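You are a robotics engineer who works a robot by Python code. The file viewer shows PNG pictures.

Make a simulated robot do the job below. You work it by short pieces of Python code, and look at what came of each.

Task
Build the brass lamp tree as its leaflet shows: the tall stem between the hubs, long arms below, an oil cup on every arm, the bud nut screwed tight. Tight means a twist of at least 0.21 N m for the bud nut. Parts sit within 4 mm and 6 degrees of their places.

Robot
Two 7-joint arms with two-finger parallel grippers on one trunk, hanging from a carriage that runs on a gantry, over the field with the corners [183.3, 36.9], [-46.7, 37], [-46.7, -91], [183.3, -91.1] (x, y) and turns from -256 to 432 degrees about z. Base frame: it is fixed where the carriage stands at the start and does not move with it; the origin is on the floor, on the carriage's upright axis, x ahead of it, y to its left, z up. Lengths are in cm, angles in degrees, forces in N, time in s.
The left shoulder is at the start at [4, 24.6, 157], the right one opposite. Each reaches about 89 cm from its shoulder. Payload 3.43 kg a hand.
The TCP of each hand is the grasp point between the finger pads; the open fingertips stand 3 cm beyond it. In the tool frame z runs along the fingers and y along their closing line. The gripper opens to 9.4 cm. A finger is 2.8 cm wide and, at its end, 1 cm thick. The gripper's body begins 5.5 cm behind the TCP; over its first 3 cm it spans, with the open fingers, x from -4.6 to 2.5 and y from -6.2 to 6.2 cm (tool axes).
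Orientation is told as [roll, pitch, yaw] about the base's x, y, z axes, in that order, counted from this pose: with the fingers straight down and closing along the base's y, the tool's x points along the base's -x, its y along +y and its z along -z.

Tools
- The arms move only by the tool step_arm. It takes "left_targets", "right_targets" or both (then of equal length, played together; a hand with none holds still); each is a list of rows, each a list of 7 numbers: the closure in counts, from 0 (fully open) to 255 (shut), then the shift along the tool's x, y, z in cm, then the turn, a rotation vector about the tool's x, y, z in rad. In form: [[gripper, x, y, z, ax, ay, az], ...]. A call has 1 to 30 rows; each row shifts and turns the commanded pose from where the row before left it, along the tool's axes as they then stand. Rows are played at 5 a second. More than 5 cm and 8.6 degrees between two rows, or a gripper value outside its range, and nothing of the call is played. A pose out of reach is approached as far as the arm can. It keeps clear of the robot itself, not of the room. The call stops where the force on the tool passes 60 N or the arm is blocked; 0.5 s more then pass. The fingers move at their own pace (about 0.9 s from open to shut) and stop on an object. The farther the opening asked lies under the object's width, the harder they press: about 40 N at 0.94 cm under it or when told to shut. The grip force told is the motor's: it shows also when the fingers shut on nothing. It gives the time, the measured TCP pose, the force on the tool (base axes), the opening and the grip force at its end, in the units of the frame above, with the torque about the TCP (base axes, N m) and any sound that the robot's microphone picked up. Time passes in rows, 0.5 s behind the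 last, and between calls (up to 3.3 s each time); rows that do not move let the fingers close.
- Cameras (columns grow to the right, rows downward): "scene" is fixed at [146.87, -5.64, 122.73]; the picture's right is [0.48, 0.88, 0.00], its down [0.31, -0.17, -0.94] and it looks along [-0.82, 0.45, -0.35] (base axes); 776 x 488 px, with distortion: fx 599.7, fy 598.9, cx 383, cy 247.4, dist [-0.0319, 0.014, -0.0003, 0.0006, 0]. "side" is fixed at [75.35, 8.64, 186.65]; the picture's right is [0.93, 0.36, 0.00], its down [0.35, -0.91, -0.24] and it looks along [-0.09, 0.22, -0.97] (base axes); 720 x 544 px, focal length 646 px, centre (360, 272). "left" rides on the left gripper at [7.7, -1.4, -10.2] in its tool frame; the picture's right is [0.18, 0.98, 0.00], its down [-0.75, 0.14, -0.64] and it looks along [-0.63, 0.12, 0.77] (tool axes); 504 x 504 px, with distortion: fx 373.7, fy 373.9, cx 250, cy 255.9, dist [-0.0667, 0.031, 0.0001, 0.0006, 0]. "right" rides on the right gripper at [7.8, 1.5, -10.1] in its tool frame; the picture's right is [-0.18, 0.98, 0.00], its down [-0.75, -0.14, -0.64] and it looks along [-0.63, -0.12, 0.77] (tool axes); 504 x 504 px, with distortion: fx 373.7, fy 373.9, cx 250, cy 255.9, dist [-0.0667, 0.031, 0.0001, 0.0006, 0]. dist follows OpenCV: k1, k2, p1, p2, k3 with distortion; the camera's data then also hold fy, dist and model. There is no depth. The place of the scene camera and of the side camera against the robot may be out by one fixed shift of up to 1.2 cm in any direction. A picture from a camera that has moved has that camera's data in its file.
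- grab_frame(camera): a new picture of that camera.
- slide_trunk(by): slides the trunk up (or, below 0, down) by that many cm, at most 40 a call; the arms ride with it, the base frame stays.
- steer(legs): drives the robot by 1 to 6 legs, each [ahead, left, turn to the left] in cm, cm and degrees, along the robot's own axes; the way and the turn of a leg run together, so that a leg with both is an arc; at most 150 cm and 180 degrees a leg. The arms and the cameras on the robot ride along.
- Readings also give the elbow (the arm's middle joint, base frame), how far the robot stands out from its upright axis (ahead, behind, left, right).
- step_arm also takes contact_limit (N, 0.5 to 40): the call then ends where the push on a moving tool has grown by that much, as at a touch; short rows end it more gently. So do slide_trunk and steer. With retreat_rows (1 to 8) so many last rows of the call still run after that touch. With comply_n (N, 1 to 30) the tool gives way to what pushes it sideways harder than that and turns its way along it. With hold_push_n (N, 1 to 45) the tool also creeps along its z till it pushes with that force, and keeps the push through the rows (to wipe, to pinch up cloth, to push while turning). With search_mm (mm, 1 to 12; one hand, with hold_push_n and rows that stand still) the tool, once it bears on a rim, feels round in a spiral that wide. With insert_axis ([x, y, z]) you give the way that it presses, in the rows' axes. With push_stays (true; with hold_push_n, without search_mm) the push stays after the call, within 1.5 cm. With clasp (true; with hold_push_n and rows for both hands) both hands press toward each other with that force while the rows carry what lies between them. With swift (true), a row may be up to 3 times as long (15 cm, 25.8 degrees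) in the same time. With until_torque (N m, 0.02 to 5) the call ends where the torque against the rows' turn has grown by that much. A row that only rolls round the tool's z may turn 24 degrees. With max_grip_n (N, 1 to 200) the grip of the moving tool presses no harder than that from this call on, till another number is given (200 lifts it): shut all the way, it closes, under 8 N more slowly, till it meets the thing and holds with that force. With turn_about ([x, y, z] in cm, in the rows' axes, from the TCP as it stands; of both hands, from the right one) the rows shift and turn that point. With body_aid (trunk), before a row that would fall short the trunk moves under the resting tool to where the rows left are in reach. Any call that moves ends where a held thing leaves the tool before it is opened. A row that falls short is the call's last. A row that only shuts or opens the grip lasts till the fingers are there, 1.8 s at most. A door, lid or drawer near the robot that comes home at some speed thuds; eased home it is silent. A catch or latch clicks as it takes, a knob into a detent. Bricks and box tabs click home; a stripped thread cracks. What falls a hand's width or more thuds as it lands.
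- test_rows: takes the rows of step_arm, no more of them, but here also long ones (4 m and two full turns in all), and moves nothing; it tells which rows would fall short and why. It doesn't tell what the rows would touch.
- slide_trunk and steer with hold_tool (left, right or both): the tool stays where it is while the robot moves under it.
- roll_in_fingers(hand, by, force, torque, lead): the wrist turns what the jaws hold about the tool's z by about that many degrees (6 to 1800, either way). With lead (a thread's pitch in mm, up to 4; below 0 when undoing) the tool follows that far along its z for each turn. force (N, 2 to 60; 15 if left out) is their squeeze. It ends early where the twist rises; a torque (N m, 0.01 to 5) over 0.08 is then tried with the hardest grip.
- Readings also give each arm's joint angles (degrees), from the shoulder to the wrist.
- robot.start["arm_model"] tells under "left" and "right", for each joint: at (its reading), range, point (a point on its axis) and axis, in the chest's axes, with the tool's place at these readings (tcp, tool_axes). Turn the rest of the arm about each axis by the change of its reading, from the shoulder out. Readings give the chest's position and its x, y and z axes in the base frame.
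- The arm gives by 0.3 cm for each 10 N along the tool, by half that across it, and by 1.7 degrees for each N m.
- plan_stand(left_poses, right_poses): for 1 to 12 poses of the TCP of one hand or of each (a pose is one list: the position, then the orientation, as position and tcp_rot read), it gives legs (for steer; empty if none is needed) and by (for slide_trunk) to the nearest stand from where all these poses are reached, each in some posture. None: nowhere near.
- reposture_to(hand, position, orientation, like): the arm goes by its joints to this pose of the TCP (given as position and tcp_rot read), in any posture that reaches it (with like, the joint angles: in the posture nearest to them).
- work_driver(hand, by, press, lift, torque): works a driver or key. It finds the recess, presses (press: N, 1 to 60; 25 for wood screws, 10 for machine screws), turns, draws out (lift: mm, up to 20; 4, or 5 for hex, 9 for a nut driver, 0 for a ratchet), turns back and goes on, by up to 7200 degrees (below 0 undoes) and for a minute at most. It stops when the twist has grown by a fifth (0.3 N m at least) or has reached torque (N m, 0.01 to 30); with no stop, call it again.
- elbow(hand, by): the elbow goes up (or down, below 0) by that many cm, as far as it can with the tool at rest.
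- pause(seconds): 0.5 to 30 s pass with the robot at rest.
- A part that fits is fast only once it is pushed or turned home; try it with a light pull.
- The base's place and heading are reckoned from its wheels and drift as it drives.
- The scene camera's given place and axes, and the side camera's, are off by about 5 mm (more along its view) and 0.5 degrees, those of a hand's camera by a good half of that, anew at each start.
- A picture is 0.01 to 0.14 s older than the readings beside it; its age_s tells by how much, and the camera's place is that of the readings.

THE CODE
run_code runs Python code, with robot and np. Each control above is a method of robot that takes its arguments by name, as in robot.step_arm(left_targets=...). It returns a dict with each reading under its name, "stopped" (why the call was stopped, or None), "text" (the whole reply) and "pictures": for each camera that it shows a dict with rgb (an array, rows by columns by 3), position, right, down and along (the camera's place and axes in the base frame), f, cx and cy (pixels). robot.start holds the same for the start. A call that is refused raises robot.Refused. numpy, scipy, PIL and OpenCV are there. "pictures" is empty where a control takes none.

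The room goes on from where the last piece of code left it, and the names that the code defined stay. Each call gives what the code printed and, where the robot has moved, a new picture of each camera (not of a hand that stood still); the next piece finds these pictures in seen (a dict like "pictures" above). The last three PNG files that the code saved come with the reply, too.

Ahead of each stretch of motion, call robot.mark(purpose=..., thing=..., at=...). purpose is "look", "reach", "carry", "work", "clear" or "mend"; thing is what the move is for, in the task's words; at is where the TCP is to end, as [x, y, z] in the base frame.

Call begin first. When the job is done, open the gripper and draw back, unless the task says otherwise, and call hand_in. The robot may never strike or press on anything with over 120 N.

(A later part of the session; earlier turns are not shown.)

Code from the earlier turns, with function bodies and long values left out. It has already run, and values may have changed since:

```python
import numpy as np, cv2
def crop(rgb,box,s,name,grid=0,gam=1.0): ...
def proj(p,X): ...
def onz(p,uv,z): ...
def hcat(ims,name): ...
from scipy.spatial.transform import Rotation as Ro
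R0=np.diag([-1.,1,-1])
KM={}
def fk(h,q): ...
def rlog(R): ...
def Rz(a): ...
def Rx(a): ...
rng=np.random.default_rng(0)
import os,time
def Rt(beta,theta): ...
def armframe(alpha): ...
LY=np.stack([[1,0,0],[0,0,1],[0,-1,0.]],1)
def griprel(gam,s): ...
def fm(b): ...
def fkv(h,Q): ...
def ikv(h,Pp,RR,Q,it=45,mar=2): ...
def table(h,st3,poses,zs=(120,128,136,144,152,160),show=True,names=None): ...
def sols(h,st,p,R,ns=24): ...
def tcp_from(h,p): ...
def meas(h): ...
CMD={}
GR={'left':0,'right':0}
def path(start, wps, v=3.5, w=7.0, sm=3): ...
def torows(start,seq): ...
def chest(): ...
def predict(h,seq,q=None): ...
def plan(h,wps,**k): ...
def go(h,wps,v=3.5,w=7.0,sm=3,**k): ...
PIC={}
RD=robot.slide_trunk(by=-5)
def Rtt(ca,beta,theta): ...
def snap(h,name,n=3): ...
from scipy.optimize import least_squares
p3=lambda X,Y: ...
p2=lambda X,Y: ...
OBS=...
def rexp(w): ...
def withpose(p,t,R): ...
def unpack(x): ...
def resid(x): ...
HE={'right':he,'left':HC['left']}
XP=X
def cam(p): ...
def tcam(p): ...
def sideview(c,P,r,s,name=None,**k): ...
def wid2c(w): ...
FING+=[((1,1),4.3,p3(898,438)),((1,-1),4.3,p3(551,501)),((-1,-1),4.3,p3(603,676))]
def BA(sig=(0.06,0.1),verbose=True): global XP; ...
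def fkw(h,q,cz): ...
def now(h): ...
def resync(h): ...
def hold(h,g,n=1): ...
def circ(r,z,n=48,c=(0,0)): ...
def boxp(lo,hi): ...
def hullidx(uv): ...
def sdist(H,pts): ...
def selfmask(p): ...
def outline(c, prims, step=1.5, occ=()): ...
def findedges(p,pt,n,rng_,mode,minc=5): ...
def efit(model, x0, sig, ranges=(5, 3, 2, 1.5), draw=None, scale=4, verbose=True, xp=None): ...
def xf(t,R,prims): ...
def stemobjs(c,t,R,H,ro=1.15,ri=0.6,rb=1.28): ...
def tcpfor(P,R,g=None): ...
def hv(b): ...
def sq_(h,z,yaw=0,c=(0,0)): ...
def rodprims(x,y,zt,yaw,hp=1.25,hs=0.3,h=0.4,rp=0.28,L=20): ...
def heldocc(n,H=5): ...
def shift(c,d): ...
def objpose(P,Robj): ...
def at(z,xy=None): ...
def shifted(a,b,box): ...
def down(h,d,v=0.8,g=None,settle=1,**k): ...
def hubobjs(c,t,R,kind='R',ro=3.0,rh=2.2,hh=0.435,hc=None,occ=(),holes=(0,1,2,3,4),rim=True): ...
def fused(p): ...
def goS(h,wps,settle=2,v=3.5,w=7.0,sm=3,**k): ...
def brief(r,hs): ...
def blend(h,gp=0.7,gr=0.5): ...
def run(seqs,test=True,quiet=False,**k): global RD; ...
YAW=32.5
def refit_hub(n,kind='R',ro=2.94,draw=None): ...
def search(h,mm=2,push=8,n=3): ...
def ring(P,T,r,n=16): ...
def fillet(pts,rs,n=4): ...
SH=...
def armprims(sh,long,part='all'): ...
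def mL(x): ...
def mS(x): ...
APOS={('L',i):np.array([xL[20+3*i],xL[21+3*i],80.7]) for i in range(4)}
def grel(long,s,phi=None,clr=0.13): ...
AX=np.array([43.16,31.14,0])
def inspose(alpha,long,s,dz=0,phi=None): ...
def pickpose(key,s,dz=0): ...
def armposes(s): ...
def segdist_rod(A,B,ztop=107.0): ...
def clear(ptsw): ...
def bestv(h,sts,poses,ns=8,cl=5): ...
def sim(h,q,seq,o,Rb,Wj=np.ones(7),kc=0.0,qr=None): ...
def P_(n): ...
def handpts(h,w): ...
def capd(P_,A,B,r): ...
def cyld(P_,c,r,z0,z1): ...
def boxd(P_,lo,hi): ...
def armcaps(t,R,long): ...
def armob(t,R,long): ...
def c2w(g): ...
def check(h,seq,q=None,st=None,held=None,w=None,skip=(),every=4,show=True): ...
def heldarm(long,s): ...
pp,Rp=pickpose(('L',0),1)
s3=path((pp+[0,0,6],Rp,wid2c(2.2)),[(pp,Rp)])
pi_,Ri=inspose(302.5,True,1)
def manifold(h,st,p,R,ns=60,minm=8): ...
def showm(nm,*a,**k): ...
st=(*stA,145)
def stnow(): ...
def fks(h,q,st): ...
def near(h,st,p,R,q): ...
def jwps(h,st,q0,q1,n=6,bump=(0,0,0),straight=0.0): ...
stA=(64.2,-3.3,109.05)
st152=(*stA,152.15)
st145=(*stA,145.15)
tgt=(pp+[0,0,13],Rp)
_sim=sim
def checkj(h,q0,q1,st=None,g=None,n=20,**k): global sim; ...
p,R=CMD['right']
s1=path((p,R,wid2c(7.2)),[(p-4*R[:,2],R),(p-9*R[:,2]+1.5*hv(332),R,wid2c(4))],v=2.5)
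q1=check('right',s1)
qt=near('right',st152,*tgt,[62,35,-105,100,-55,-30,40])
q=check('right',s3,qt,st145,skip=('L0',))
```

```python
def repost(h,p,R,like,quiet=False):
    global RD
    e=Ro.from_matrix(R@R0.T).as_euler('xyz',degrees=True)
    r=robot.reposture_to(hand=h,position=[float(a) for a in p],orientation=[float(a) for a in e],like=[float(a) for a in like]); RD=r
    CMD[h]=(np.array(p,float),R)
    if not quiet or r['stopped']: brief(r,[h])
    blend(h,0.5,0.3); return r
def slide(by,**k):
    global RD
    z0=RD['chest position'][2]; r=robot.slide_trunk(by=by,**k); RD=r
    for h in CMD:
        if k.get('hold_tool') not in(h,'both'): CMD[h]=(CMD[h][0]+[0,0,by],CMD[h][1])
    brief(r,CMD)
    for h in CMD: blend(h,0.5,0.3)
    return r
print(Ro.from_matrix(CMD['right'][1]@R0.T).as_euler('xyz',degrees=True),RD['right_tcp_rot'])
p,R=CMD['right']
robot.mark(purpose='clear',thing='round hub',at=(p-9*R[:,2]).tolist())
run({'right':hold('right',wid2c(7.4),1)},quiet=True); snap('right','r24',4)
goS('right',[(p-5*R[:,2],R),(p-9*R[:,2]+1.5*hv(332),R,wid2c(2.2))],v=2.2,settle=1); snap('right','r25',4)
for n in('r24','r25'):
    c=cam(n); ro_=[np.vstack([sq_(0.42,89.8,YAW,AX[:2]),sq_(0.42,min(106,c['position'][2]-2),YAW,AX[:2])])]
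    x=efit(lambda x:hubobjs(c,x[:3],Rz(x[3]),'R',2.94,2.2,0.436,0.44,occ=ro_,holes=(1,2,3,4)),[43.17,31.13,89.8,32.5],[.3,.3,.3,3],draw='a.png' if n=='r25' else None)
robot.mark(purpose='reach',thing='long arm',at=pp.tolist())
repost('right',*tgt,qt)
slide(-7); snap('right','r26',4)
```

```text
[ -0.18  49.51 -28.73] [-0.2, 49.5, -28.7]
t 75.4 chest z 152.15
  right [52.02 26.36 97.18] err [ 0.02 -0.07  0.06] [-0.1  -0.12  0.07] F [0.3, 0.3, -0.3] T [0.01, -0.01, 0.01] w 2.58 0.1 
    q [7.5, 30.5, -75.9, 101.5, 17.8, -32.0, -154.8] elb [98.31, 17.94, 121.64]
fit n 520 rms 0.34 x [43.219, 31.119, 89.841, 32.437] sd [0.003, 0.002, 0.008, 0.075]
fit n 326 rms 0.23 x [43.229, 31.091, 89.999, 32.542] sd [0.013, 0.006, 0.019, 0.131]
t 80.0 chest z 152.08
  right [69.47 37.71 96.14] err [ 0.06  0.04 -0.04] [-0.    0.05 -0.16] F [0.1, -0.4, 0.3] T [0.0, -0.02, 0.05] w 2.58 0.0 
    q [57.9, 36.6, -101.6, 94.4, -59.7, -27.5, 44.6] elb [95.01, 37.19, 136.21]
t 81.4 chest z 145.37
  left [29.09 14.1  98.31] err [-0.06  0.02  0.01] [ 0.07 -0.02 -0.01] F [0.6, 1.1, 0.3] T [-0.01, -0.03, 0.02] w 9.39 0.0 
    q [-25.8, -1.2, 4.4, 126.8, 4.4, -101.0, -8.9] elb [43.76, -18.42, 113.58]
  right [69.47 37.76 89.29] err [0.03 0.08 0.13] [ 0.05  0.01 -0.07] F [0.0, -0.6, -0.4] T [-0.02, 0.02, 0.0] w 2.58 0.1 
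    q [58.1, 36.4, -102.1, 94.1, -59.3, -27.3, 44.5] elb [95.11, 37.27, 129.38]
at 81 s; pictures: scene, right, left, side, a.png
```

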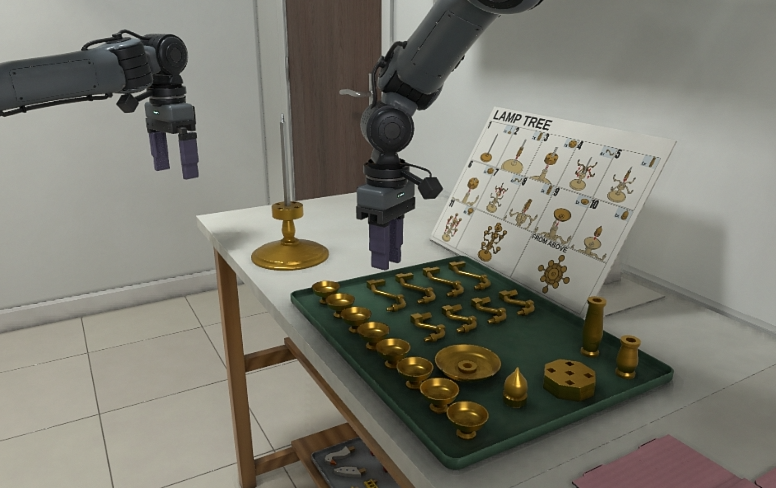

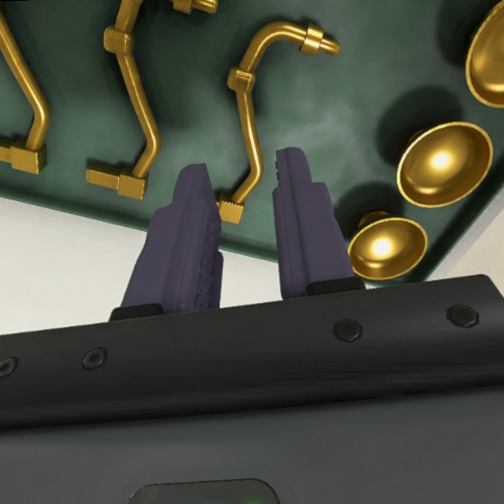

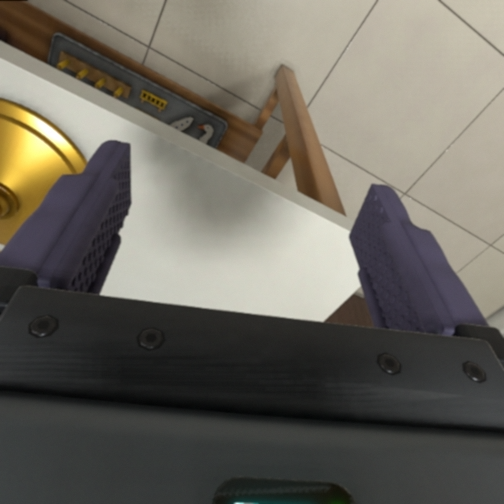

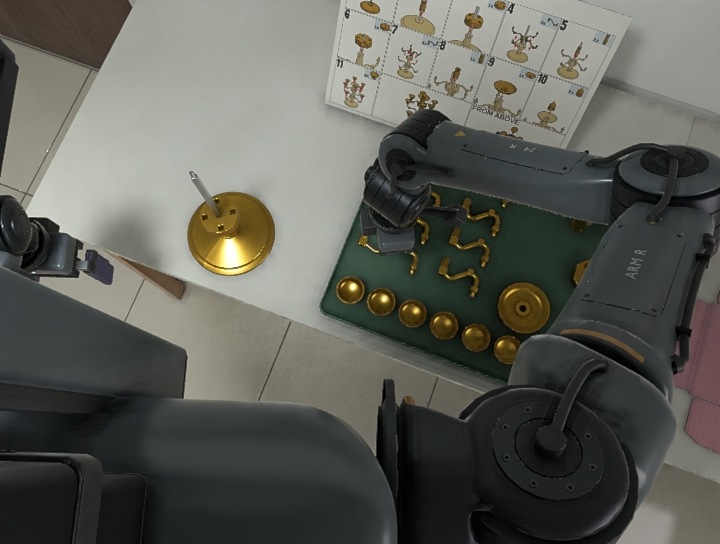

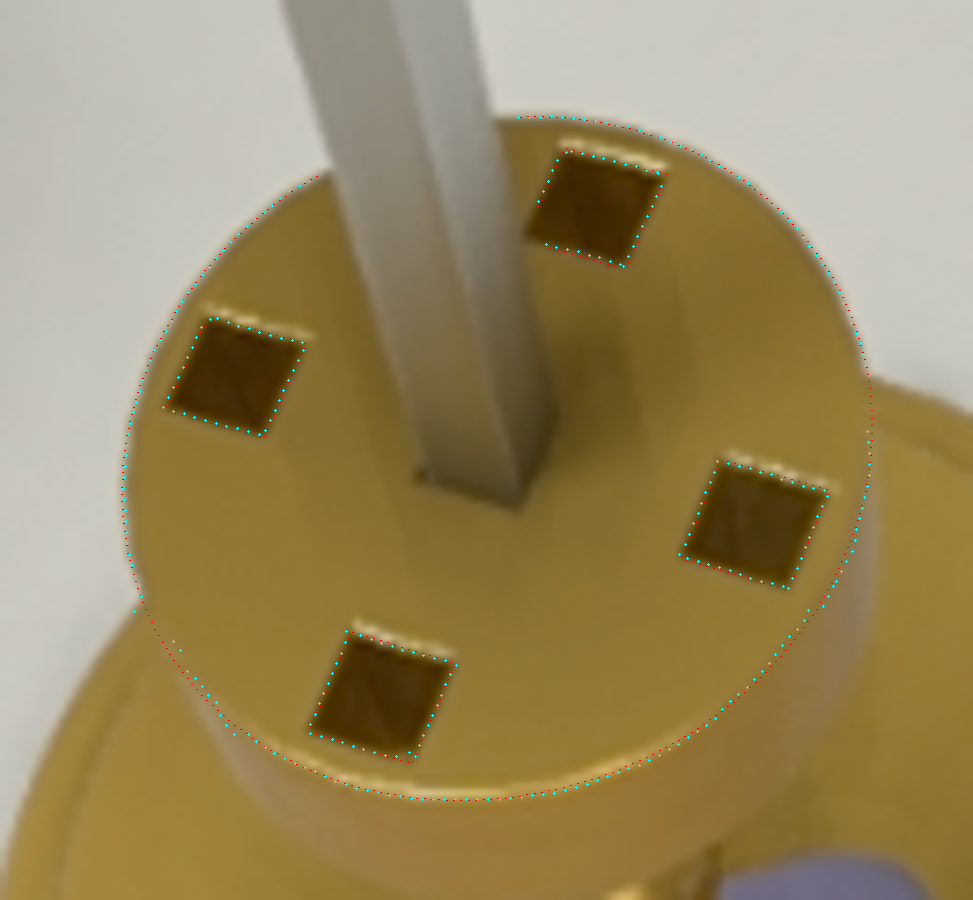

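```python
print(RD['trunk travel left (down, up)'])
AX=np.array([43.19,31.12,0]); APR={k:armprims(SH[k],k) for k in SH}
def fitlying(n,keys,draw=None,z=80.7,sz=0.02):
    c=cam(n); x0=np.r_[np.ravel([[*APOS[k][:2],0] for k in keys]),z]
    x=efit(lambda x:[(c,xf(np.array([x[3*i],x[3*i+1],x[-1]]),Rz(x[3*i+2])@LYN,APR[k[0]=='L']),'gold',()) for i,k in enumerate(keys)],x0,[.3,.3,1]*len(keys)+[sz],ranges=(5,3,1.5),draw=draw)
    return x
LYN=LY
x=fitlying('r26',[('L',0),('L',1)],sz=0.3)
x=fitlying('r26',[('L',0),('L',1)],'a.png')
```

```text
[-60.4, 17.7]
fit n 764 rms 0.34 x [64.914, 38.153, -0.205, 64.926, 43.752, 0.021, 80.756] sd [0.005, 0.007, 0.061, 0.008, 0.005, 0.055, 0.016]
fit n 761 rms 0.33 x [64.905, 38.146, -0.161, 64.908, 43.755, 0.076, 80.716] sd [0.005, 0.007, 0.061, 0.007, 0.005, 0.053, 0.012]
at 81 s; pictures: a.png
```

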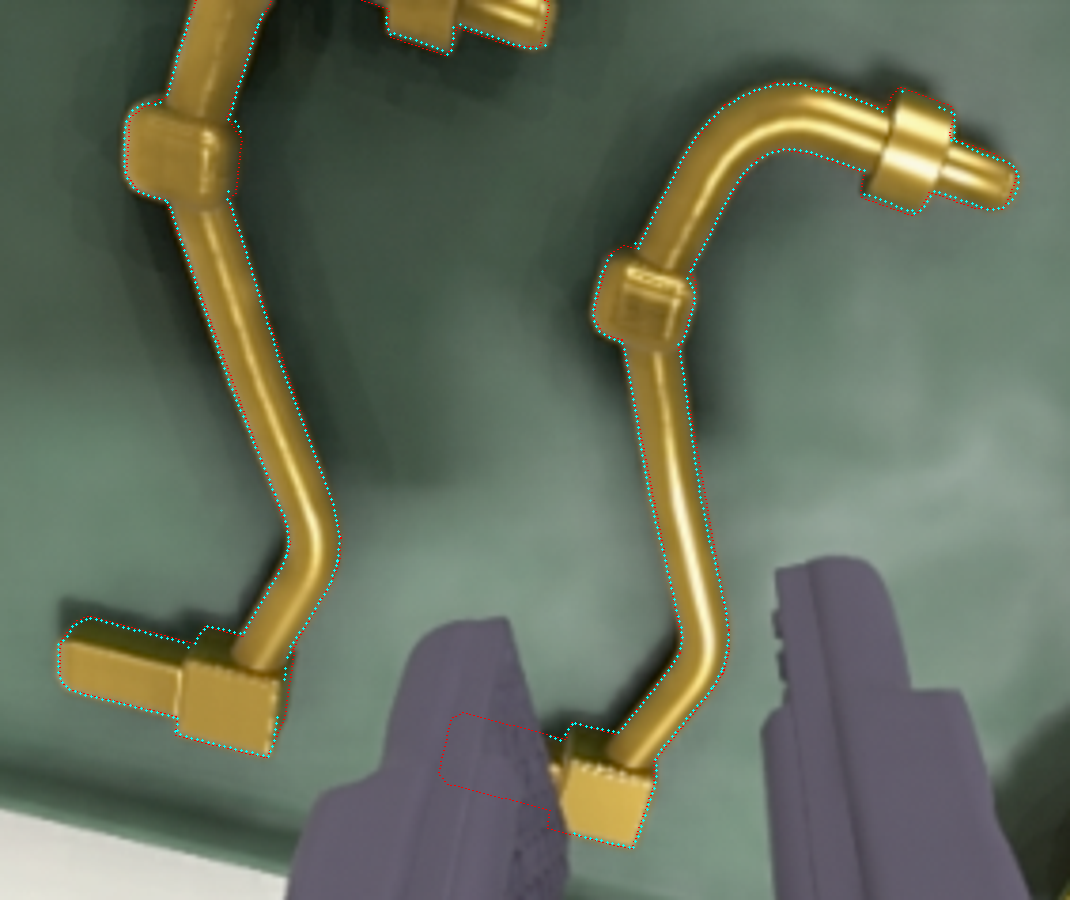

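```python
APOS['L',0]=np.array([64.91,38.15,80.7]); pp,Rp=pickpose(('L',0),1)
r=goS('right',[(pp+[0,0,0.8],Rp,wid2c(1.9),0.6),(pp,Rp,None,0.3)],sm=2,contact_limit=5); snap('right','r27',4)
r=run({'right':hold('right',255,1)}); snap('right','r28',4)
def fitheld(n,long,g0,draw=None,sig=(.3,.3,.1,.02,.05,.02),mode='gold',ranges=(7,4,2,1.5),extra=None):
    c=tcam(n); t0,R0_=g0
    # x: shift in tool axes, turn in the arm's own axes about the grip point
    gp=R0_.T@(np.array([0,0,2.45])-t0)
    def pose(x): R=R0_@rexp(x[3:6]); return t0+R0_@gp-R@gp+x[:3],R
    x=efit(lambda x:[(c,xf(*pose(x),APR[long]),mode,())],np.zeros(6),sig,ranges=ranges,draw=draw); return pose(x)
t,R=fused(PIC['r27']); g0=(R.T@(APOS['L',0]-t),R.T@LY)
g27=fitheld('r27',True,g0,sig=(.3,.3,.3,.002,.05,.002)); g28=fitheld('r28',True,g27,'a.png',sig=(.3,.3,.3,.02,.05,.02))
for g in(g0,g27,g28): print(g[0],np.degrees(rlog(g0[1].T@g[1])))
```

```text
t 84.9 chest z 145.36 
  ! stopped in row 14 (right hand): the force on the tool changed by as much as was asked; the commanded pose now lies on the row's line, as far along as the tool got
  right [69.47 37.53 83.43] err [-0. -0.  0.] [-0.  0.  0.] F [-0.3, -0.8, 0.6] T [-0.02, 0.02, 0.0] w 2.35 0.1 
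    q [53.0, 32.3, -103.8, 83.6, -51.5, -26.7, 37.5] elb [92.96, 36.02, 126.59]
t 85.6 chest z 145.36
  right [69.44 37.5  83.45] err [-0.03 -0.03  0.02] [-0.02  0.04  0.05] F [-0.05, -0.06, 0.31] T [0.0, 0.03, -0.03] w 0.63 39.6 
    q [53.0, 32.3, -103.8, 83.7, -51.5, -26.7, 37.5] elb [92.96, 36.02, 126.59]
fit n 483 rms 0.38 x [-0.013, 0.003, -0.015, 0.001, -0.002, 0.002] sd [0.005, 0.002, 0.014, 0.002, 0.001, 0.002]
fit n 347 rms 0.39 x [0.028, 0.058, -0.066, 0.023, -0.015, -0.003] sd [0.005, 0.003, 0.022, 0.007, 0.001, 0.005]
[-3.76 -2.65  2.73] [0. 0. 0.]
[-3.77 -2.66  2.72] [ 0.07 -0.13  0.09]
[-3.7  -2.66  2.63] [ 1.39 -0.99 -0.06]
at 86 s; pictures: scene, right, side, a.png
```

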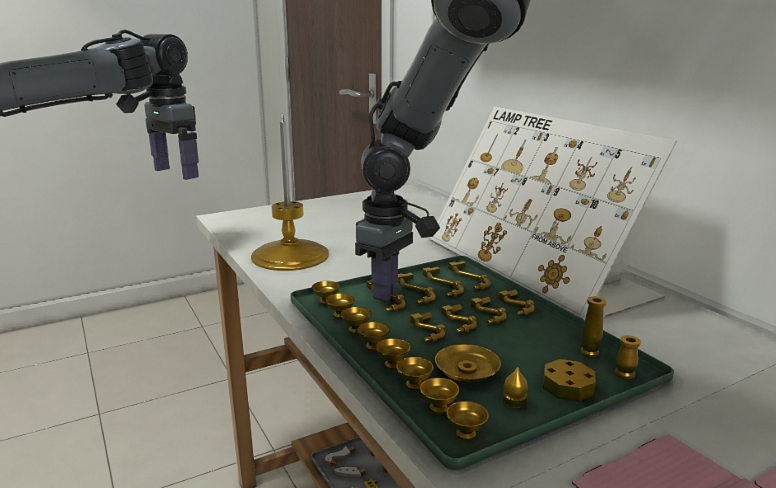

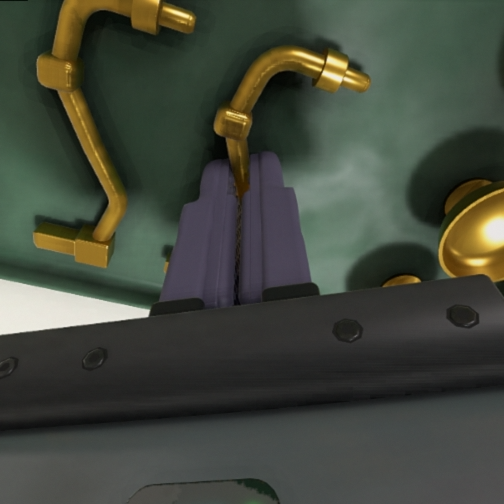

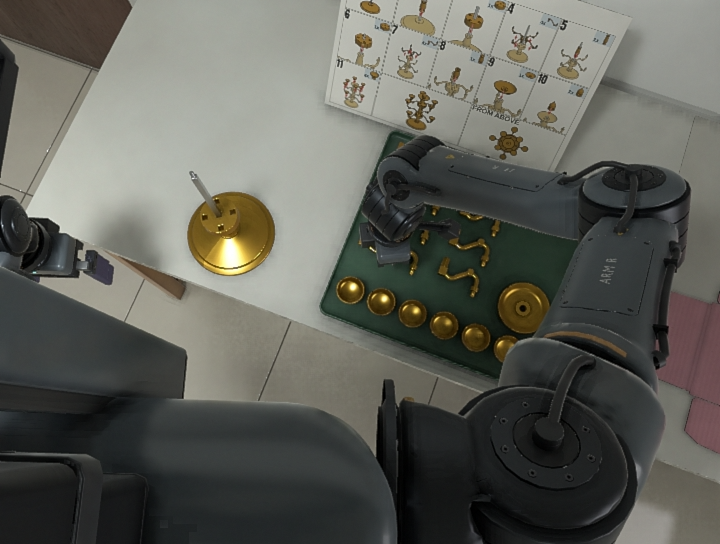

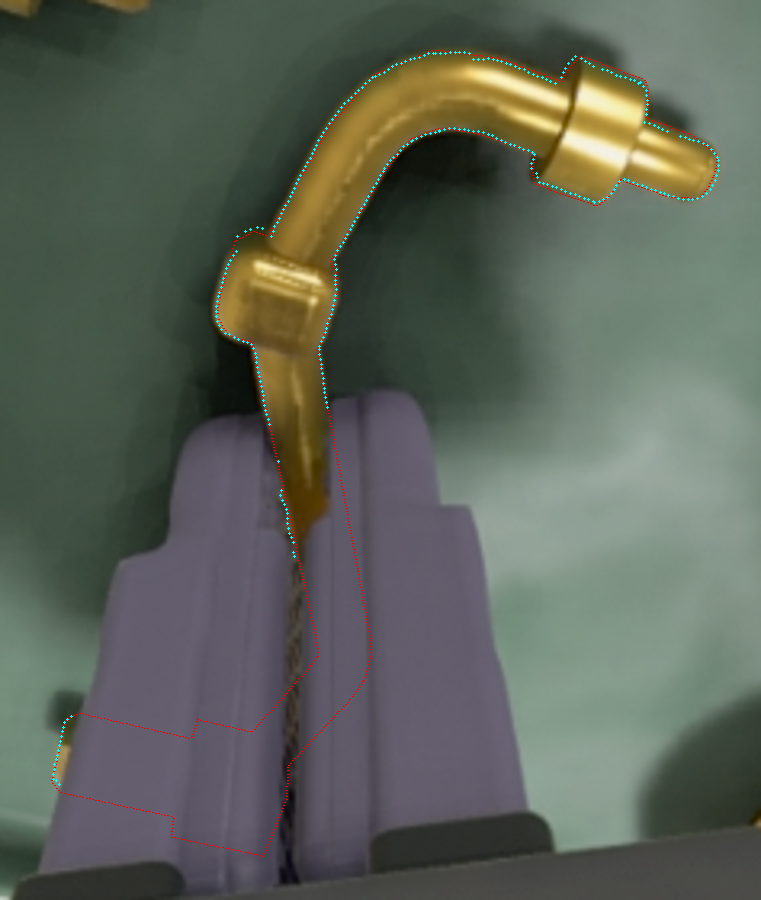

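```python
def visible(n,uv):
    m=selfmask(PIC[n]); u,v=np.round(uv).astype(int); return 6<u<498 and 6<v<498 and not m[v,u]
def addarm(n,k):
    c=cam(n); L=k[0]=='L'; sh=SH[L]
    kp={'b':[0,0,0.65],'k':[sh[6],0,sh[17]],'c':[sh[10],0,1.8]}
    if sum(visible(n,proj(c,APOS[k]+LY@v)) for v in kp.values())<2: return
    x=efit(lambda x:[(c,xf(APOS[k]+x[:3],LY@rexp(x[3:6]),APR[L]),'gold',())],np.zeros(6),[.3,.3,.3,.01,.03,.01],ranges=(4,2,1.5),verbose=False)
    for a,v in kp.items():
        uv=proj(c,APOS[k]+x[:3]+LY@rexp(x[3:6])@v)
        if visible(n,uv): OBS.setdefault(n,{})['%s%d%s'%(*k,a)]=uv
for n in('r2','r3','r4','r5','r17','r18','r26','r27'):
    for k in APOS: addarm(n,k)
c=tcam('r18'); t,R=fused(PIC['r18'])
for n in('r24','r25'):
    c=cam(n); ro_=[np.vstack([sq_(0.42,89.8,YAW,AX[:2]),sq_(0.42,min(106,c['position'][2]-2),YAW,AX[:2])])]
    x=efit(lambda x:hubobjs(c,x[:3],Rz(x[3]),'R',2.94,2.2,0.436,0.44,occ=ro_,holes=(1,2,3,4)),[43.17,31.13,89.8,32.5],[.3,.3,.3,3],verbose=False)
    OBS[n]={'H%d'%i:proj(c,x[:3]+2.2*hv(x[3]+90*i)) for i in range(4)}
def prune():
    from collections import Counter
    cn=Counter(k for o in OBS.values() for k in o)
    return {v:{k:u for k,u in o.items() if cn[k]>1} for v,o in OBS.items() if any(cn[k]>1 for k in o)}
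OBSALL=OBS; OBS=prune(); F_=FING; FING=[]
t=time.time(); CAMS,TP=BA(sig=(0.05,0.08)); FING=F_; OBS=OBSALL; print(time.time()-t)
for k in('stem1','hubR','L0b','L0c','S3b','rodtop','H0','H2'): print(k,XP[k])
c=withpose(PIC['r4'],*HE['right'])
s=least_squares(lambda x:(proj(c,[[sx*x[0]+x[3],sy*(w/2+x[2])+x[4],x[1]] for (sx,sy),w,uv in FING])-np.array([f[2] for f in FING])).ravel(),[1.37,3,0,0,0]); print('hw,tip,gapoff,x0,y0',s.x,np.abs(s.fun).max())
```

```text
cost 56.4 502 heR [-0.55 -0.02 -0.14] [-0.01  0.22 -0.09] sd [0.06 0.05 0.11] [0.09 0.11 0.11] heL [0. 0. 0.] [ 0. -0. -0.] fing [1.38 3.  ]
r4 rms 0.13 cmd [-0.06  0.02 -0.03] [-0.04  0.01  0.04] cam [-0.06  0.01  0.04] [ 0.05  0.07 -0.02] rd [-0.04  0.11  0.  ] fk [-0.08  0.02 -0.02] [-0.04 -0.01 -0.01]
r3 rms 0.24 cmd [ 0.04 -0.06 -0.04] [0.05 0.14 0.08] cam [0.04 0.03 0.11] [ 0.02  0.05 -0.01] rd [ 0.01  0.07 -0.07] fk [-0.11  0.04 -0.03] [ 0.05  0.06 -0.04]
r2 rms 0.15 cmd [-0.01 -0.1  -0.05] [-0.06 -0.15 -0.2 ] cam [0.05 0.07 0.01] [0.05 0.02 0.01] rd [-0.05  0.06 -0.07] fk [-0.07 -0.   -0.04] [-0.01  0.01  0.07]
r5 rms 0.25 cmd [ 0.01 -0.21 -0.01] [ 0.09  0.02 -0.23] cam [ 0.08 -0.14  0.05] [ 0.01 -0.08  0.  ] rd [-0.11 -0.09 -0.05] fk [-0.04 -0.01 -0.05] [-0.   -0.07 -0.07]
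r17 rms 0.17 cmd [-0.08  0.08 -0.04] [0.39 0.04 0.21] cam [ 0.06 -0.05  0.08] [ 0.   -0.03  0.02] rd [ 0.1   0.05 -0.04] fk [-0.1  -0.01  0.02] [-0.07 -0.08  0.02]
r8 rms 0.04 cmd [-0.03  0.1   0.  ] [ 0.11  0.1  -0.15] cam [-0.05  0.04 -0.02] [-0.03  0.    0.02] rd [-0.03 -0.06  0.11] fk [-0.08 -0.01  0.02] [-0.    0.02  0.02]
r9 rms 0.01 cmd [0.09 0.07 0.15] [ 0.12 -0.09  0.09] cam [-0.   -0.06  0.  ] [0.   0.06 0.01] rd [-0.02  0.02 -0.08] fk [-0.07  0.02 -0.  ] [-0.02 -0.03 -0.02]
r11 rms 0.02 cmd [ 0.02 -0.02 -0.01] [-0.01  0.01  0.01] cam [-0.   -0.07 -0.01] [-0.04  0.06  0.07] rd [ 0.09 -0.05 -0.05] fk [-0.05  0.05 -0.  ] [ 0.02 -0.03 -0.05]
r12 rms 0.01 cmd [-0.   -0.01 -0.  ] [-0.01  0.   -0.  ] cam [ 0.09 -0.04 -0.06] [-0.08  0.04 -0.02] rd [-0.   -0.08  0.02] fk [-0.14  0.05  0.04] [ 0.05 -0.04  0.01]
r18 rms 0.07 cmd [-0.11  0.2  -0.11] [ 0.38 -0.04  0.19] cam [ 0.01 -0.02  0.03] [-0.05  0.11  0.01] rd [-0.06  0.08  0.03] fk [-0.03  0.02  0.03] [-0.01 -0.04 -0.03]
r26 rms 0.05 cmd [-0.02 -0.06 -0.04] [-0.04 -0.    0.04] cam [0.01 0.05 0.13] [ 0.1  -0.02 -0.07] rd [-0.13 -0.01  0.07] fk [-0.05 -0.03 -0.01] [-0.06  0.01  0.02]
r27 rms 0.08 cmd [ 0.01  0.   -0.  ] [-0.01 -0.01 -0.01] cam [-0.   -0.05  0.04] [-0.04  0.01  0.07] rd [ 0.   -0.05 -0.01] fk [-0.06  0.05 -0.01] [ 0.   -0.01 -0.05]
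r24 rms 0.04 cmd [ 0.02  0.   -0.03] [-0.   -0.04 -0.02] cam [ 0.03 -0.16 -0.01] [-0.05 -0.02 -0.01] rd [-0.12 -0.04 -0.12] fk [-0.02  0.08  0.01] [ 0.03  0.01 -0.  ]
r25 rms 0.06 cmd [-0.03  0.03  0.  ] [ 0.06  0.08 -0.03] cam [ 0.06 -0.13 -0.06] [-0.12 -0.01 -0.02] rd [-0.03 -0.05  0.03] fk [-0.11  0.07  0.05] [0.07 0.02 0.03]
21.785207748413086
stem1 [92.36 53.4  85.33]
hubR [93.91 46.28 82.29]
L0b [64.99 37.52 80.86]
L0c [74.5  36.37 81.04]
S3b [79.44 54.21 81.02]
rodtop [ 43.23  31.13 107.05]
H0 [45.16 32.29 90.08]
H2 [41.43 29.92 90.07]
hw,tip,gapoff,x0,y0 [ 1.39  2.9   0.08 -0.02  0.02] 2.362810442449586
at 86 s; pictures: none, as the robot has not moved
```

```python
FING=[(a,w+0.16,uv) for a,w,uv in FING]
def setpos():
    for k in list(APOS):
        n='%s%d'%k; sh=SH[k[0]=='L']; kp={'b':[0,0,0.65],'k':[sh[6],0,sh[17]],'c':[sh[10],0,1.8]}
        e=[XP[n+a]-LY@v for a,v in kp.items() if n+a in XP]
        if e: APOS[k]=np.mean(e,0)
setpos(); print(APOS)
ZT=80.32; AX=np.array([43.28,31.11,0]); ROD=np.array([43.25,31.12,107.05]); ZH={True:90.06,False:100.06}
for k in APOS: APOS[k][2]=ZT+0.6
t,R=fused(PIC['r27']); g0=(R.T@(APOS['L',0]-t),R.T@LY)
g27=fitheld('r27',True,g0,sig=(.3,.3,.3,.001,.05,.001)); g28=fitheld('r28',True,g27,sig=(.3,.3,.02,.002,.05,.002))
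for g in(g0,g27,g28): print(g[0],np.degrees(rlog(g0[1].T@g[1])))
HELD=g28; al=302.45; A_=armframe(al)
def armat(al,long,d=(0,0,0)): A=armframe(al); return objpose(AX+[0,0,ZH[long]]+A@(np.array([2.2,0,0])+d),A)
p,R=CMD['right']
robot.mark(purpose='carry',thing='long arm',at=armat(al,True)[0].tolist())
sq=plan('right',[(p+[0,0,1.5],R,255,1.0),(p+[0,0,6],R,255,2.5),armat(al,True,(1.5,4,6.5))]); sq+=sq[-1:]*2
check('right',sq,held=heldarm(True,1),w=0.7,skip=('L0',))
run({'right':sq}); snap('right','r29',4)
```

```text
{('L', 0): array([65.02, 38.17, 80.97]), ('L', 1): array([65.06, 43.79, 80.99]), ('L', 2): array([65.08, 49.4 , 80.97]), ('L', 3): array([65.11, 55.  , 80.98]), ('S', 0): array([79.3 , 38.03, 80.95]), ('S', 1): array([79.36, 43.66, 81.01]), ('S', 2): array([79.39, 49.26, 81.02]), ('S', 3): array([79.43, 54.86, 81.04])}
fit n 483 rms 0.38 x [0.004, 0.004, -0.032, 0.0, -0.003, 0.0] sd [0.005, 0.002, 0.014, 0.001, 0.001, 0.001]
fit n 350 rms 0.40 x [0.017, 0.044, -0.009, 0.001, -0.016, 0.0] sd [0.004, 0.003, 0.015, 0.002, 0.001, 0.002]
[-3.66 -2.62  2.51] [0. 0. 0.]
[-3.65 -2.62  2.48] [ 0.02 -0.15  0.02]
[-3.59 -2.64  2.47] [ 0.05 -1.05  0.05]
 rows 23 min margin 24 (j5 row 5) max err 0.00 end q [ 28.  29. -69.  71. -46.  49.  66.] elbow [ 94.  28. 118.] max dq 6
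   near: held-tray 0.6@0, fing-tray 0.7@0, held-table 0.9@0, fing-table 1.0@0, held-L1 1.9@0, fing-L1 3.4@0, held-S0 3.7@0
t 90.3 chest z 145.36
  right [53.09 27.82 97.15] err [-0.01  0.08 -0.02] [-0.06 -0.22  0.19] F [-0.09, -0.21, -0.71] T [0.01, -0.01, -0.02] w 0.63 40.5 
    q [28.1, 28.3, -68.6, 70.2, -47.6, 48.8, 64.7] elb [93.87, 27.56, 118.6]
at 90 s; pictures: scene, right, side
```

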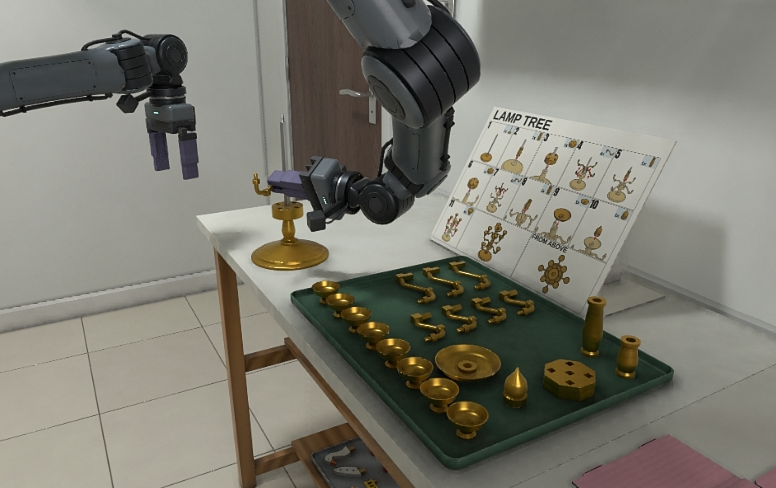

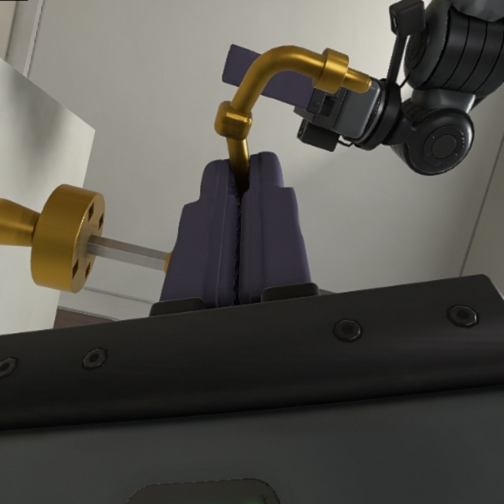

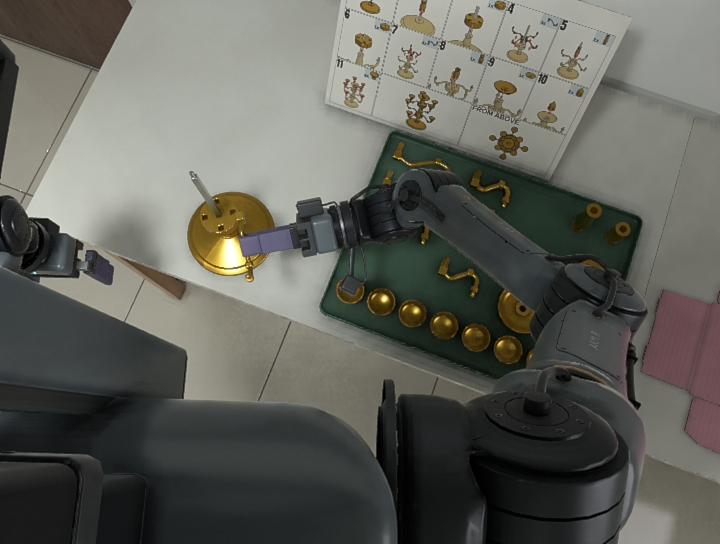

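```python
g29=fitheld('r29',True,HELD,'a.png',sig=(.1,.1,.05,.02,.02,.02),ranges=(4,2,1.5))
print(g29[0],np.degrees(rlog(HELD[1].T@g29[1])),'peg tip',g29[0]+g29[1]@[0,0,-1.78],HELD[0]+HELD[1]@[0,0,-1.78])
def hubside(c,t,yaw,kind='R',ro=2.945,occ=(),holes=(1,2,3,4)):
    if kind=='R': body=np.vstack([circ(ro,0,72),circ(ro,-2,72)])
    else: body=np.vstack([np.array([[ro/np.cos(np.pi/8)*np.cos(a),ro/np.cos(np.pi/8)*np.sin(a),z] for a in np.radians(22.5+45*np.arange(8))]) for z in(0,-2)])
    rod=xf(t,Rz(yaw),[np.vstack([sq_(0.41,0),sq_(0.41,7)])]); st=xf(t,Rz(yaw),[np.vstack([circ(1.3,-2),circ(1.3,-5)])])
    return [(c,xf(t,Rz(yaw),[body]),'gold',list(occ)+rod+st)]+hubobjs(c,t,Rz(yaw),kind,ro,2.2,0.436,occ=list(occ)+rod,holes=holes,rim=False)
c=cam('r29')
x=efit(lambda x:hubside(c,x[:3],32.45,ro=x[3]),[*AX[:2],ZH[True],2.945],[.2,.2,.2,0.01],draw='b.png',ranges=(4,2,1.5))
```

```text
fit n 297 rms 0.36 x [0.01, 0.008, -0.007, 0.02, -0.002, -0.001] sd [0.005, 0.003, 0.023, 0.008, 0.001, 0.005]
[-3.57 -2.64  2.45] [ 1.17 -0.12 -0.05] peg tip [-2.72 -4.2   2.41] [-2.74 -4.2   2.47]
fit n 266 rms 0.22 x [42.953, 31.128, 90.15, 2.938] sd [0.05, 0.009, 0.012, 0.008]
at 90 s; pictures: a.png, b.png
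```

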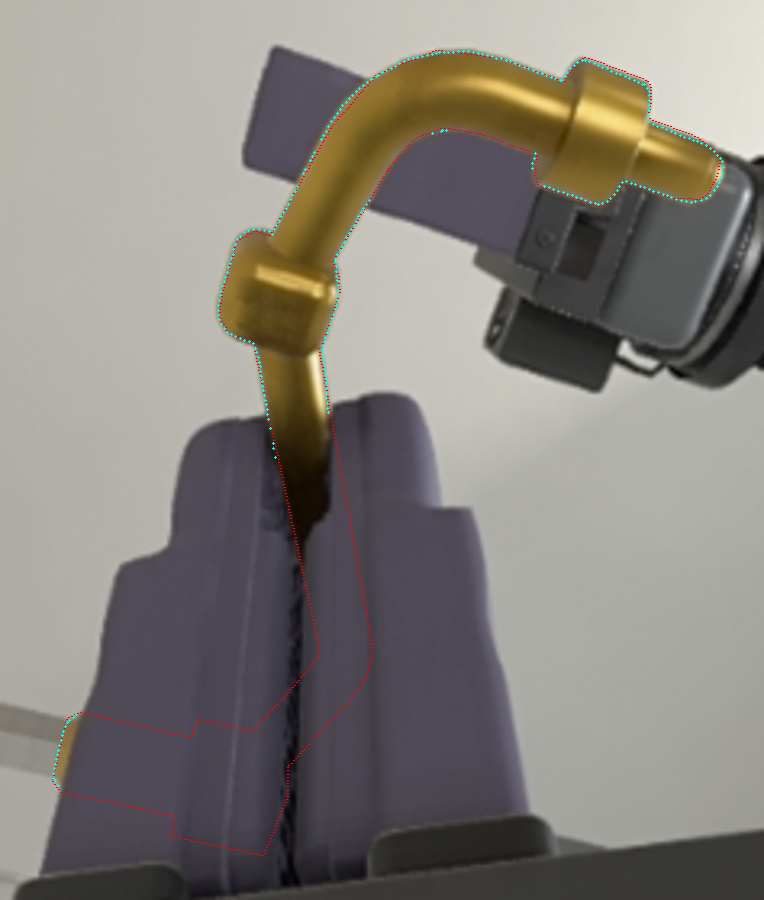

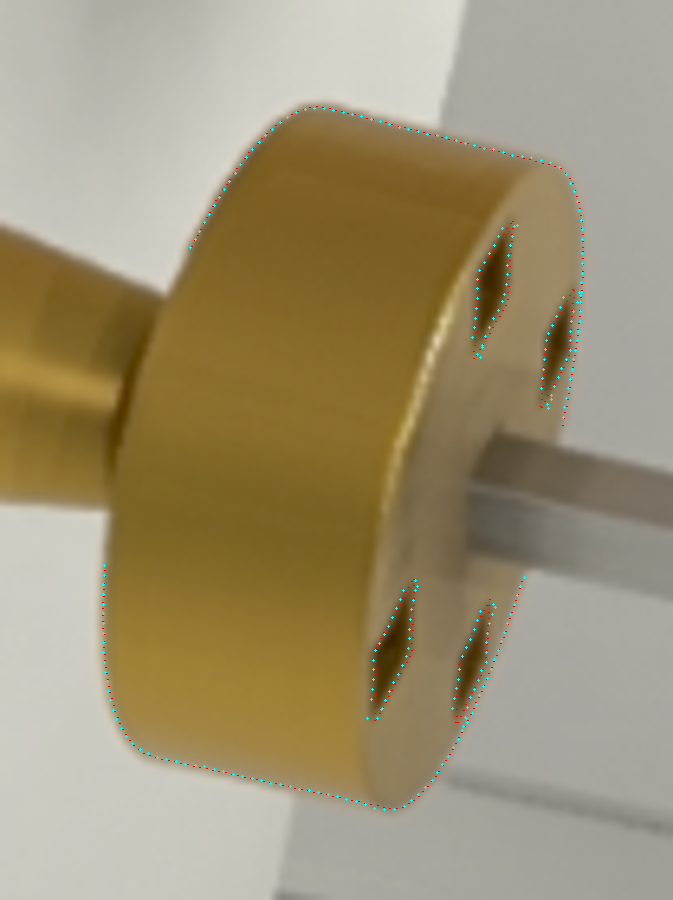

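```python
OBS['r29']={'H%d'%i:proj(c,x[:3]+2.2*hv(32.45+90*i)) for i in range(4)}
from scipy.sparse import lil_matrix
def BAall(sig=(0.05,0.08),verbose=False):
    global OBS,CAMS,TP
    A=OBS; OBS=prune()
    try: CAMS,TP=BA(sig=sig,verbose=verbose)
    finally: OBS=A
BAall()
for k in('stem1','hubR','L0b','L0c','S3b','rodtop','H0','H1','H2','H3'): print(k,XP[k])
t,R=TP['r29']; print(t-fused(PIC['r29'])[0],np.degrees(rlog(R@fused(PIC['r29'])[1].T)),[ (proj(CAMS['r29'],XP[k])-u).round(2) for k,u in OBS['r29'].items()])
```

```text
cost 61.7 536 heR [-0.54 -0.03 -0.13] [-0.    0.21 -0.12] sd [0.04 0.03 0.06] [0.09 0.1  0.1 ] heL [-0. -0. -0.] [-0. -0. -0.] fing [1.38 2.93]
stem1 [92.34 53.41 85.33]
hubR [93.9  46.3  82.29]
L0b [64.99 37.53 80.85]
L0c [74.5  36.38 81.03]
S3b [79.43 54.22 81.01]
rodtop [ 43.2   31.13 107.03]
H0 [45.18 32.24 90.23]
H1 [42.17 32.91 90.23]
H2 [41.5  29.9  90.22]
H3 [44.51 29.23 90.23]
[0.03 0.01 0.01] [ 0.01 -0.   -0.01] [array([-0.03,  0.22]), array([0.02, 0.19]), array([ 0.03, -0.15]), array([ 0.  , -0.23])]
at 90 s; pictures: none, as the robot has not moved
```

```python
AX=np.array([43.31,31.09,0]); ZH={True:90.15,False:100.15}
t,R=fused(PIC['r27']); g0=(R.T@(np.array([65.02,38.18,80.93])-t),R.T@LY)
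g28=fitheld('r28',True,g0,sig=(.3,.3,.02,.002,.05,.002)); HELD=fitheld('r29',True,g28,sig=(.1,.1,.02,.004,.02,.004),ranges=(3,1.5)); print(HELD[0])
blend('right',0.7,0.7)
goS('right',[armat(al,True,(0.2,0.5,3.2)),armat(al,True,(0,0,2.2))+(255,0.7)],v=2); snap('right','r30',4); snap('side','d30',4); snap('scene','s30',4)
def heldworld(n,g=None):
    t,R=fused(PIC[n]); g=HELD if g is None else g; return t+R@g[0],R@g[1]
def pegerr(n,al,long):
    t,R=heldworld(n); A=armframe(al); tip=t+R@[0,0,-1.78]
    return A.T@(tip-(AX+[0,0,ZH[long]]+2.2*A[:,0])),np.degrees(rlog(A.T@R))
print(pegerr('r30',al,True))
c=cam('r30')
hcat([crop(PIC['r30'],(80,170,260,330),4,None,10,0.8),crop(PIC['d30'],(195,190,265,270),9,None,10,0.8)],'a.png')
crop(PIC['s30'],(250,180,330,240),12,'b.png',10,0.8)
```

```text
fit n 351 rms 0.40 x [0.024, 0.046, -0.01, 0.001, -0.018, 0.0] sd [0.004, 0.003, 0.015, 0.002, 0.001, 0.002]
fit n 299 rms 0.37 x [0.011, 0.01, -0.01, 0.002, -0.001, 0.0] sd [0.004, 0.003, 0.014, 0.004, 0.001, 0.003]
[-3.57 -2.64  2.48]
t 92.5 chest z 145.36
  right [48.99 26.78 92.96] err [ 0.04 -0.08 -0.  ] [-0.19  0.19 -0.17] F [0.38, 0.26, -0.83] T [0.0, -0.02, 0.04] w 0.63 39.6 
    q [30.8, 17.7, -75.0, 54.2, -45.1, 54.1, 60.9] elb [87.42, 27.49, 117.44]
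(array([ 0.09, -0.  ,  0.42]), array([-0.27, -0.06, -0.18]))
at 92 s; pictures: scene, right, side, a.png, b.png
```

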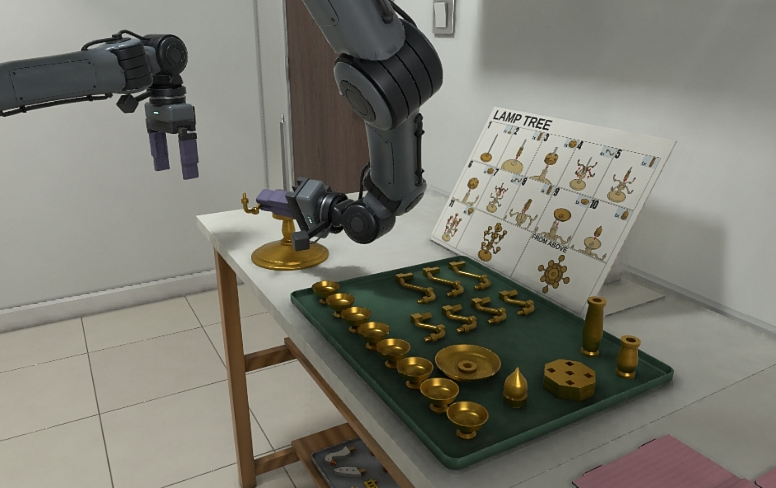

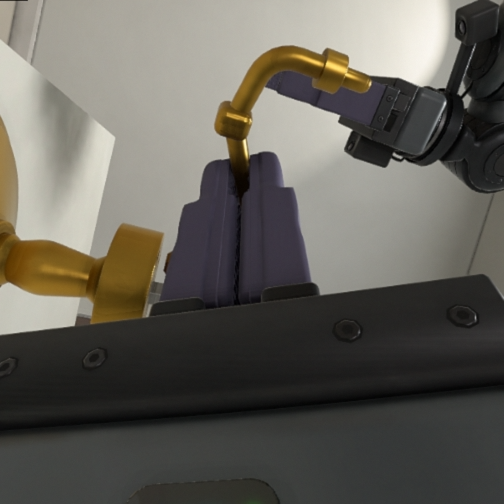

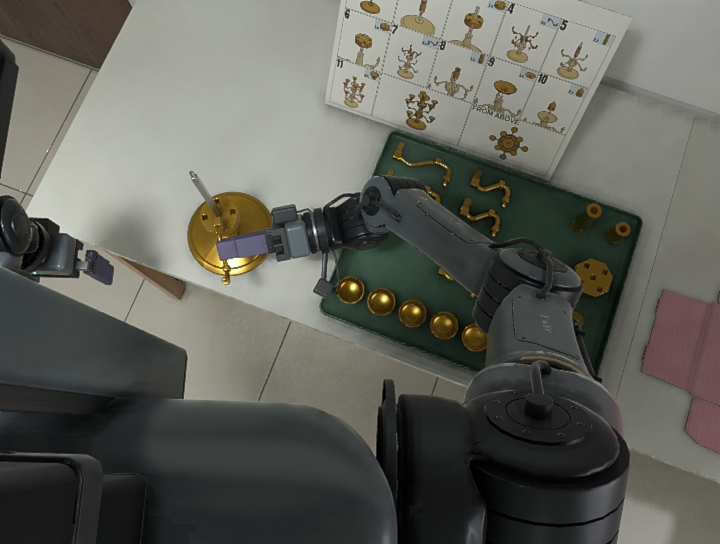

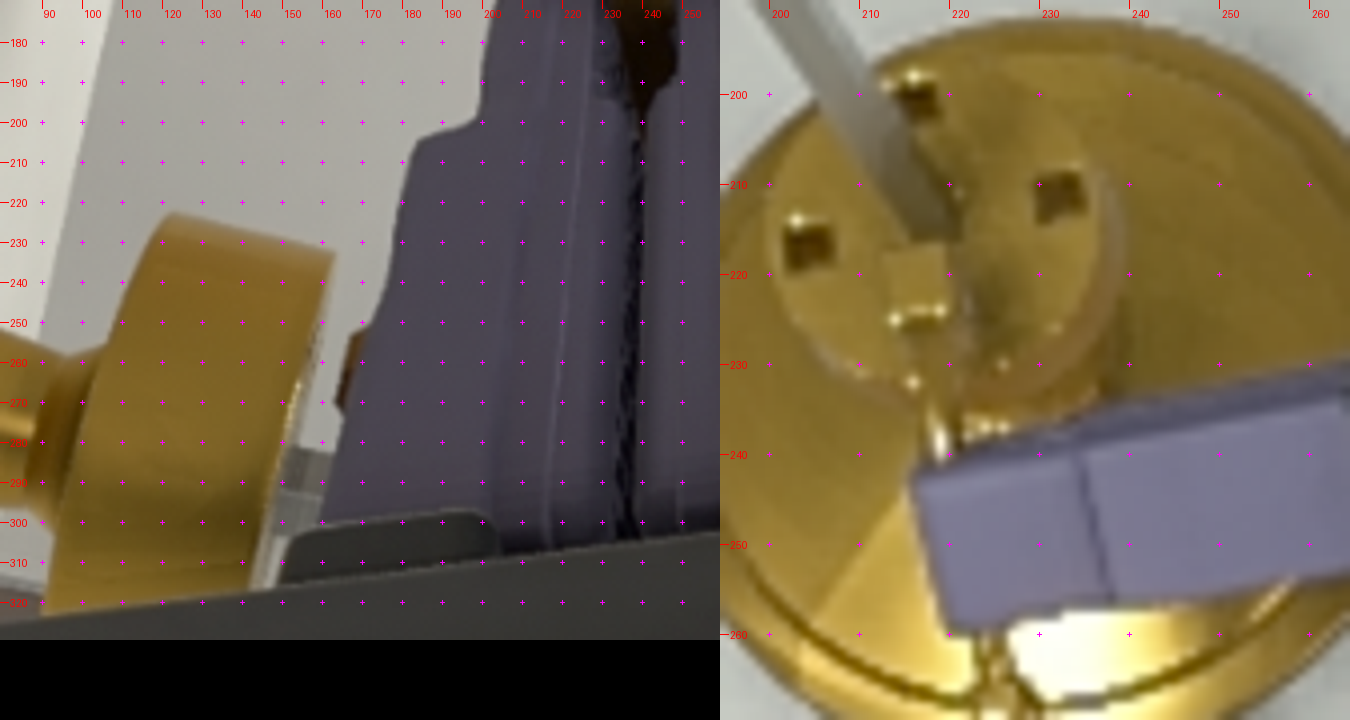

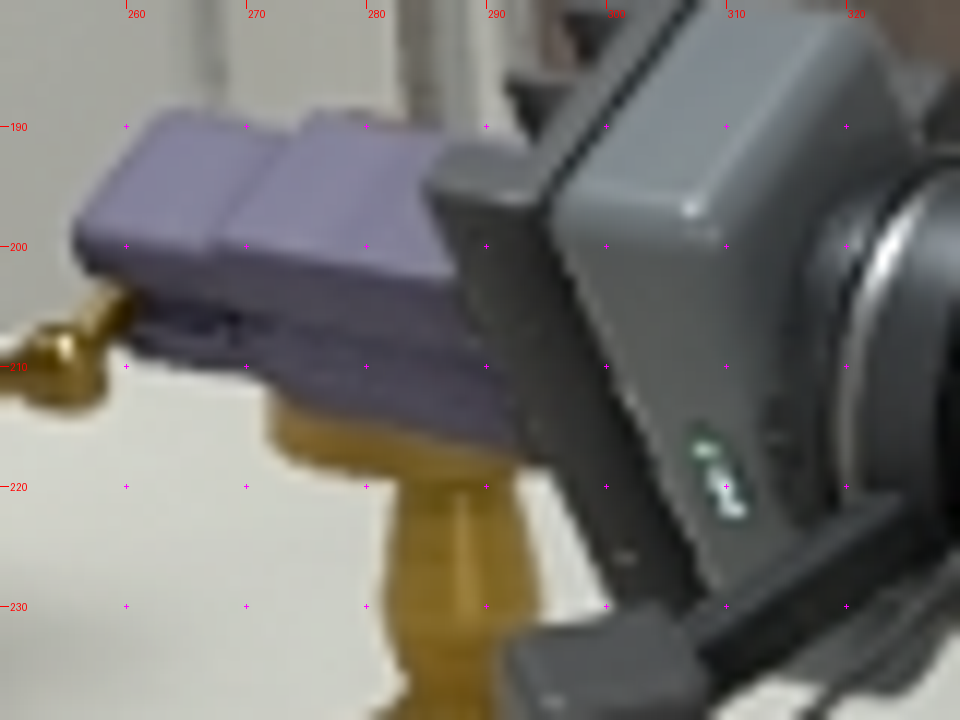

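```python
d=cam('d30'); H0=AX+[0,0,ZH[True]]
hc=onz(d,(218.25,214.15),90.15); bt=onz(d,(216.2,220.9),90.15+2.2+1.34); print('side cam: block - socket',A_.T@(bt-hc-2.2*A_[:,0]))
c=cam('r30'); vd=H0-c['position']; vd[2]=0; vd/=np.linalg.norm(vd); lat=np.array([-vd[1],vd[0],0])
x=efit(lambda x:hubside(c,H0+x[0]*lat+[0,0,x[1]],32.45,ro=2.94,holes=()),[0,0],[.2,.2],draw='a.png',ranges=(4,2,1.5)); print('lat in arm axes',A_.T@lat)
```

```text
side cam: block - socket [0.14 0.12 3.54]
fit n 60 rms 0.29 x [0.069, -0.091] sd [0.006, 0.009]
lat in arm axes [ 0.67 -0.74  0.  ]
at 92 s; pictures: a.png
```

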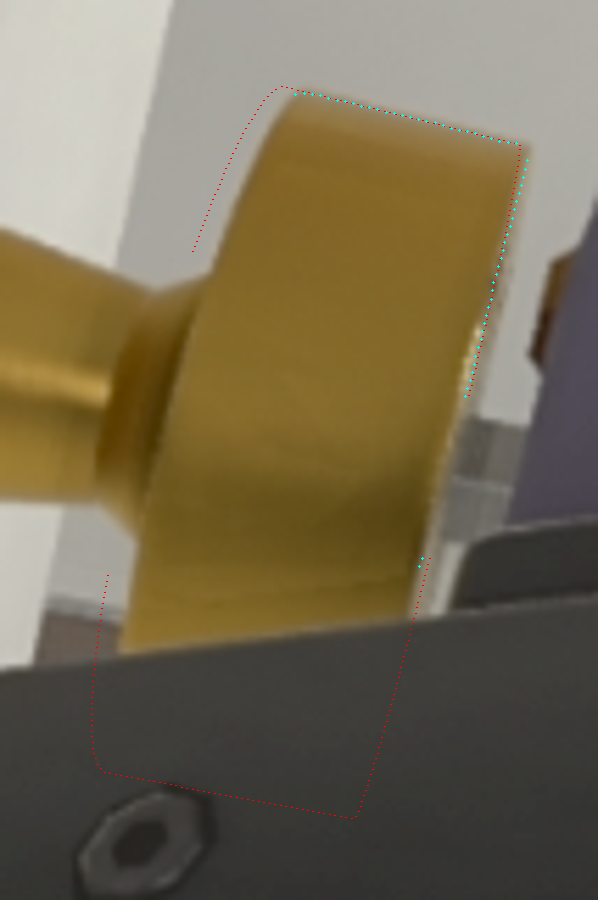

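```python
blend('right',1,0); p,R=CMD['right']; d=A_@np.array([-0.08,-0.05,0])
r=goS('right',[(p+d-[0,0,0.1],R,255,0.08),(p+d-[0,0,0.8],R,255,0.15),(p+d-[0,0,2.5],R,255,0.3)],sm=1,contact_limit=3.5,settle=2); snap('right','r31',4); print(pegerr('r31',al,True))
```

```text
t 94.5 chest z 145.36 
  ! stopped in row 7 (right hand): the force on the tool changed by as much as was asked; the commanded pose now lies on the row's line, as far along as the tool got
  right [48.91 26.83 92.42] err [ 0. -0.  0.] [-0.  0.  0.] F [-0.4, -0.8, -0.4] T [-0.01, -0.02, -0.06] w 0.63 39.7 
    q [31.3, 16.6, -76.1, 51.9, -44.8, 55.3, 60.4] elb [86.56, 27.62, 117.12]
(array([-0.  , -0.05, -0.11]), array([-0.25, -0.  , -0.18]))
at 94 s; pictures: scene, right, side
```

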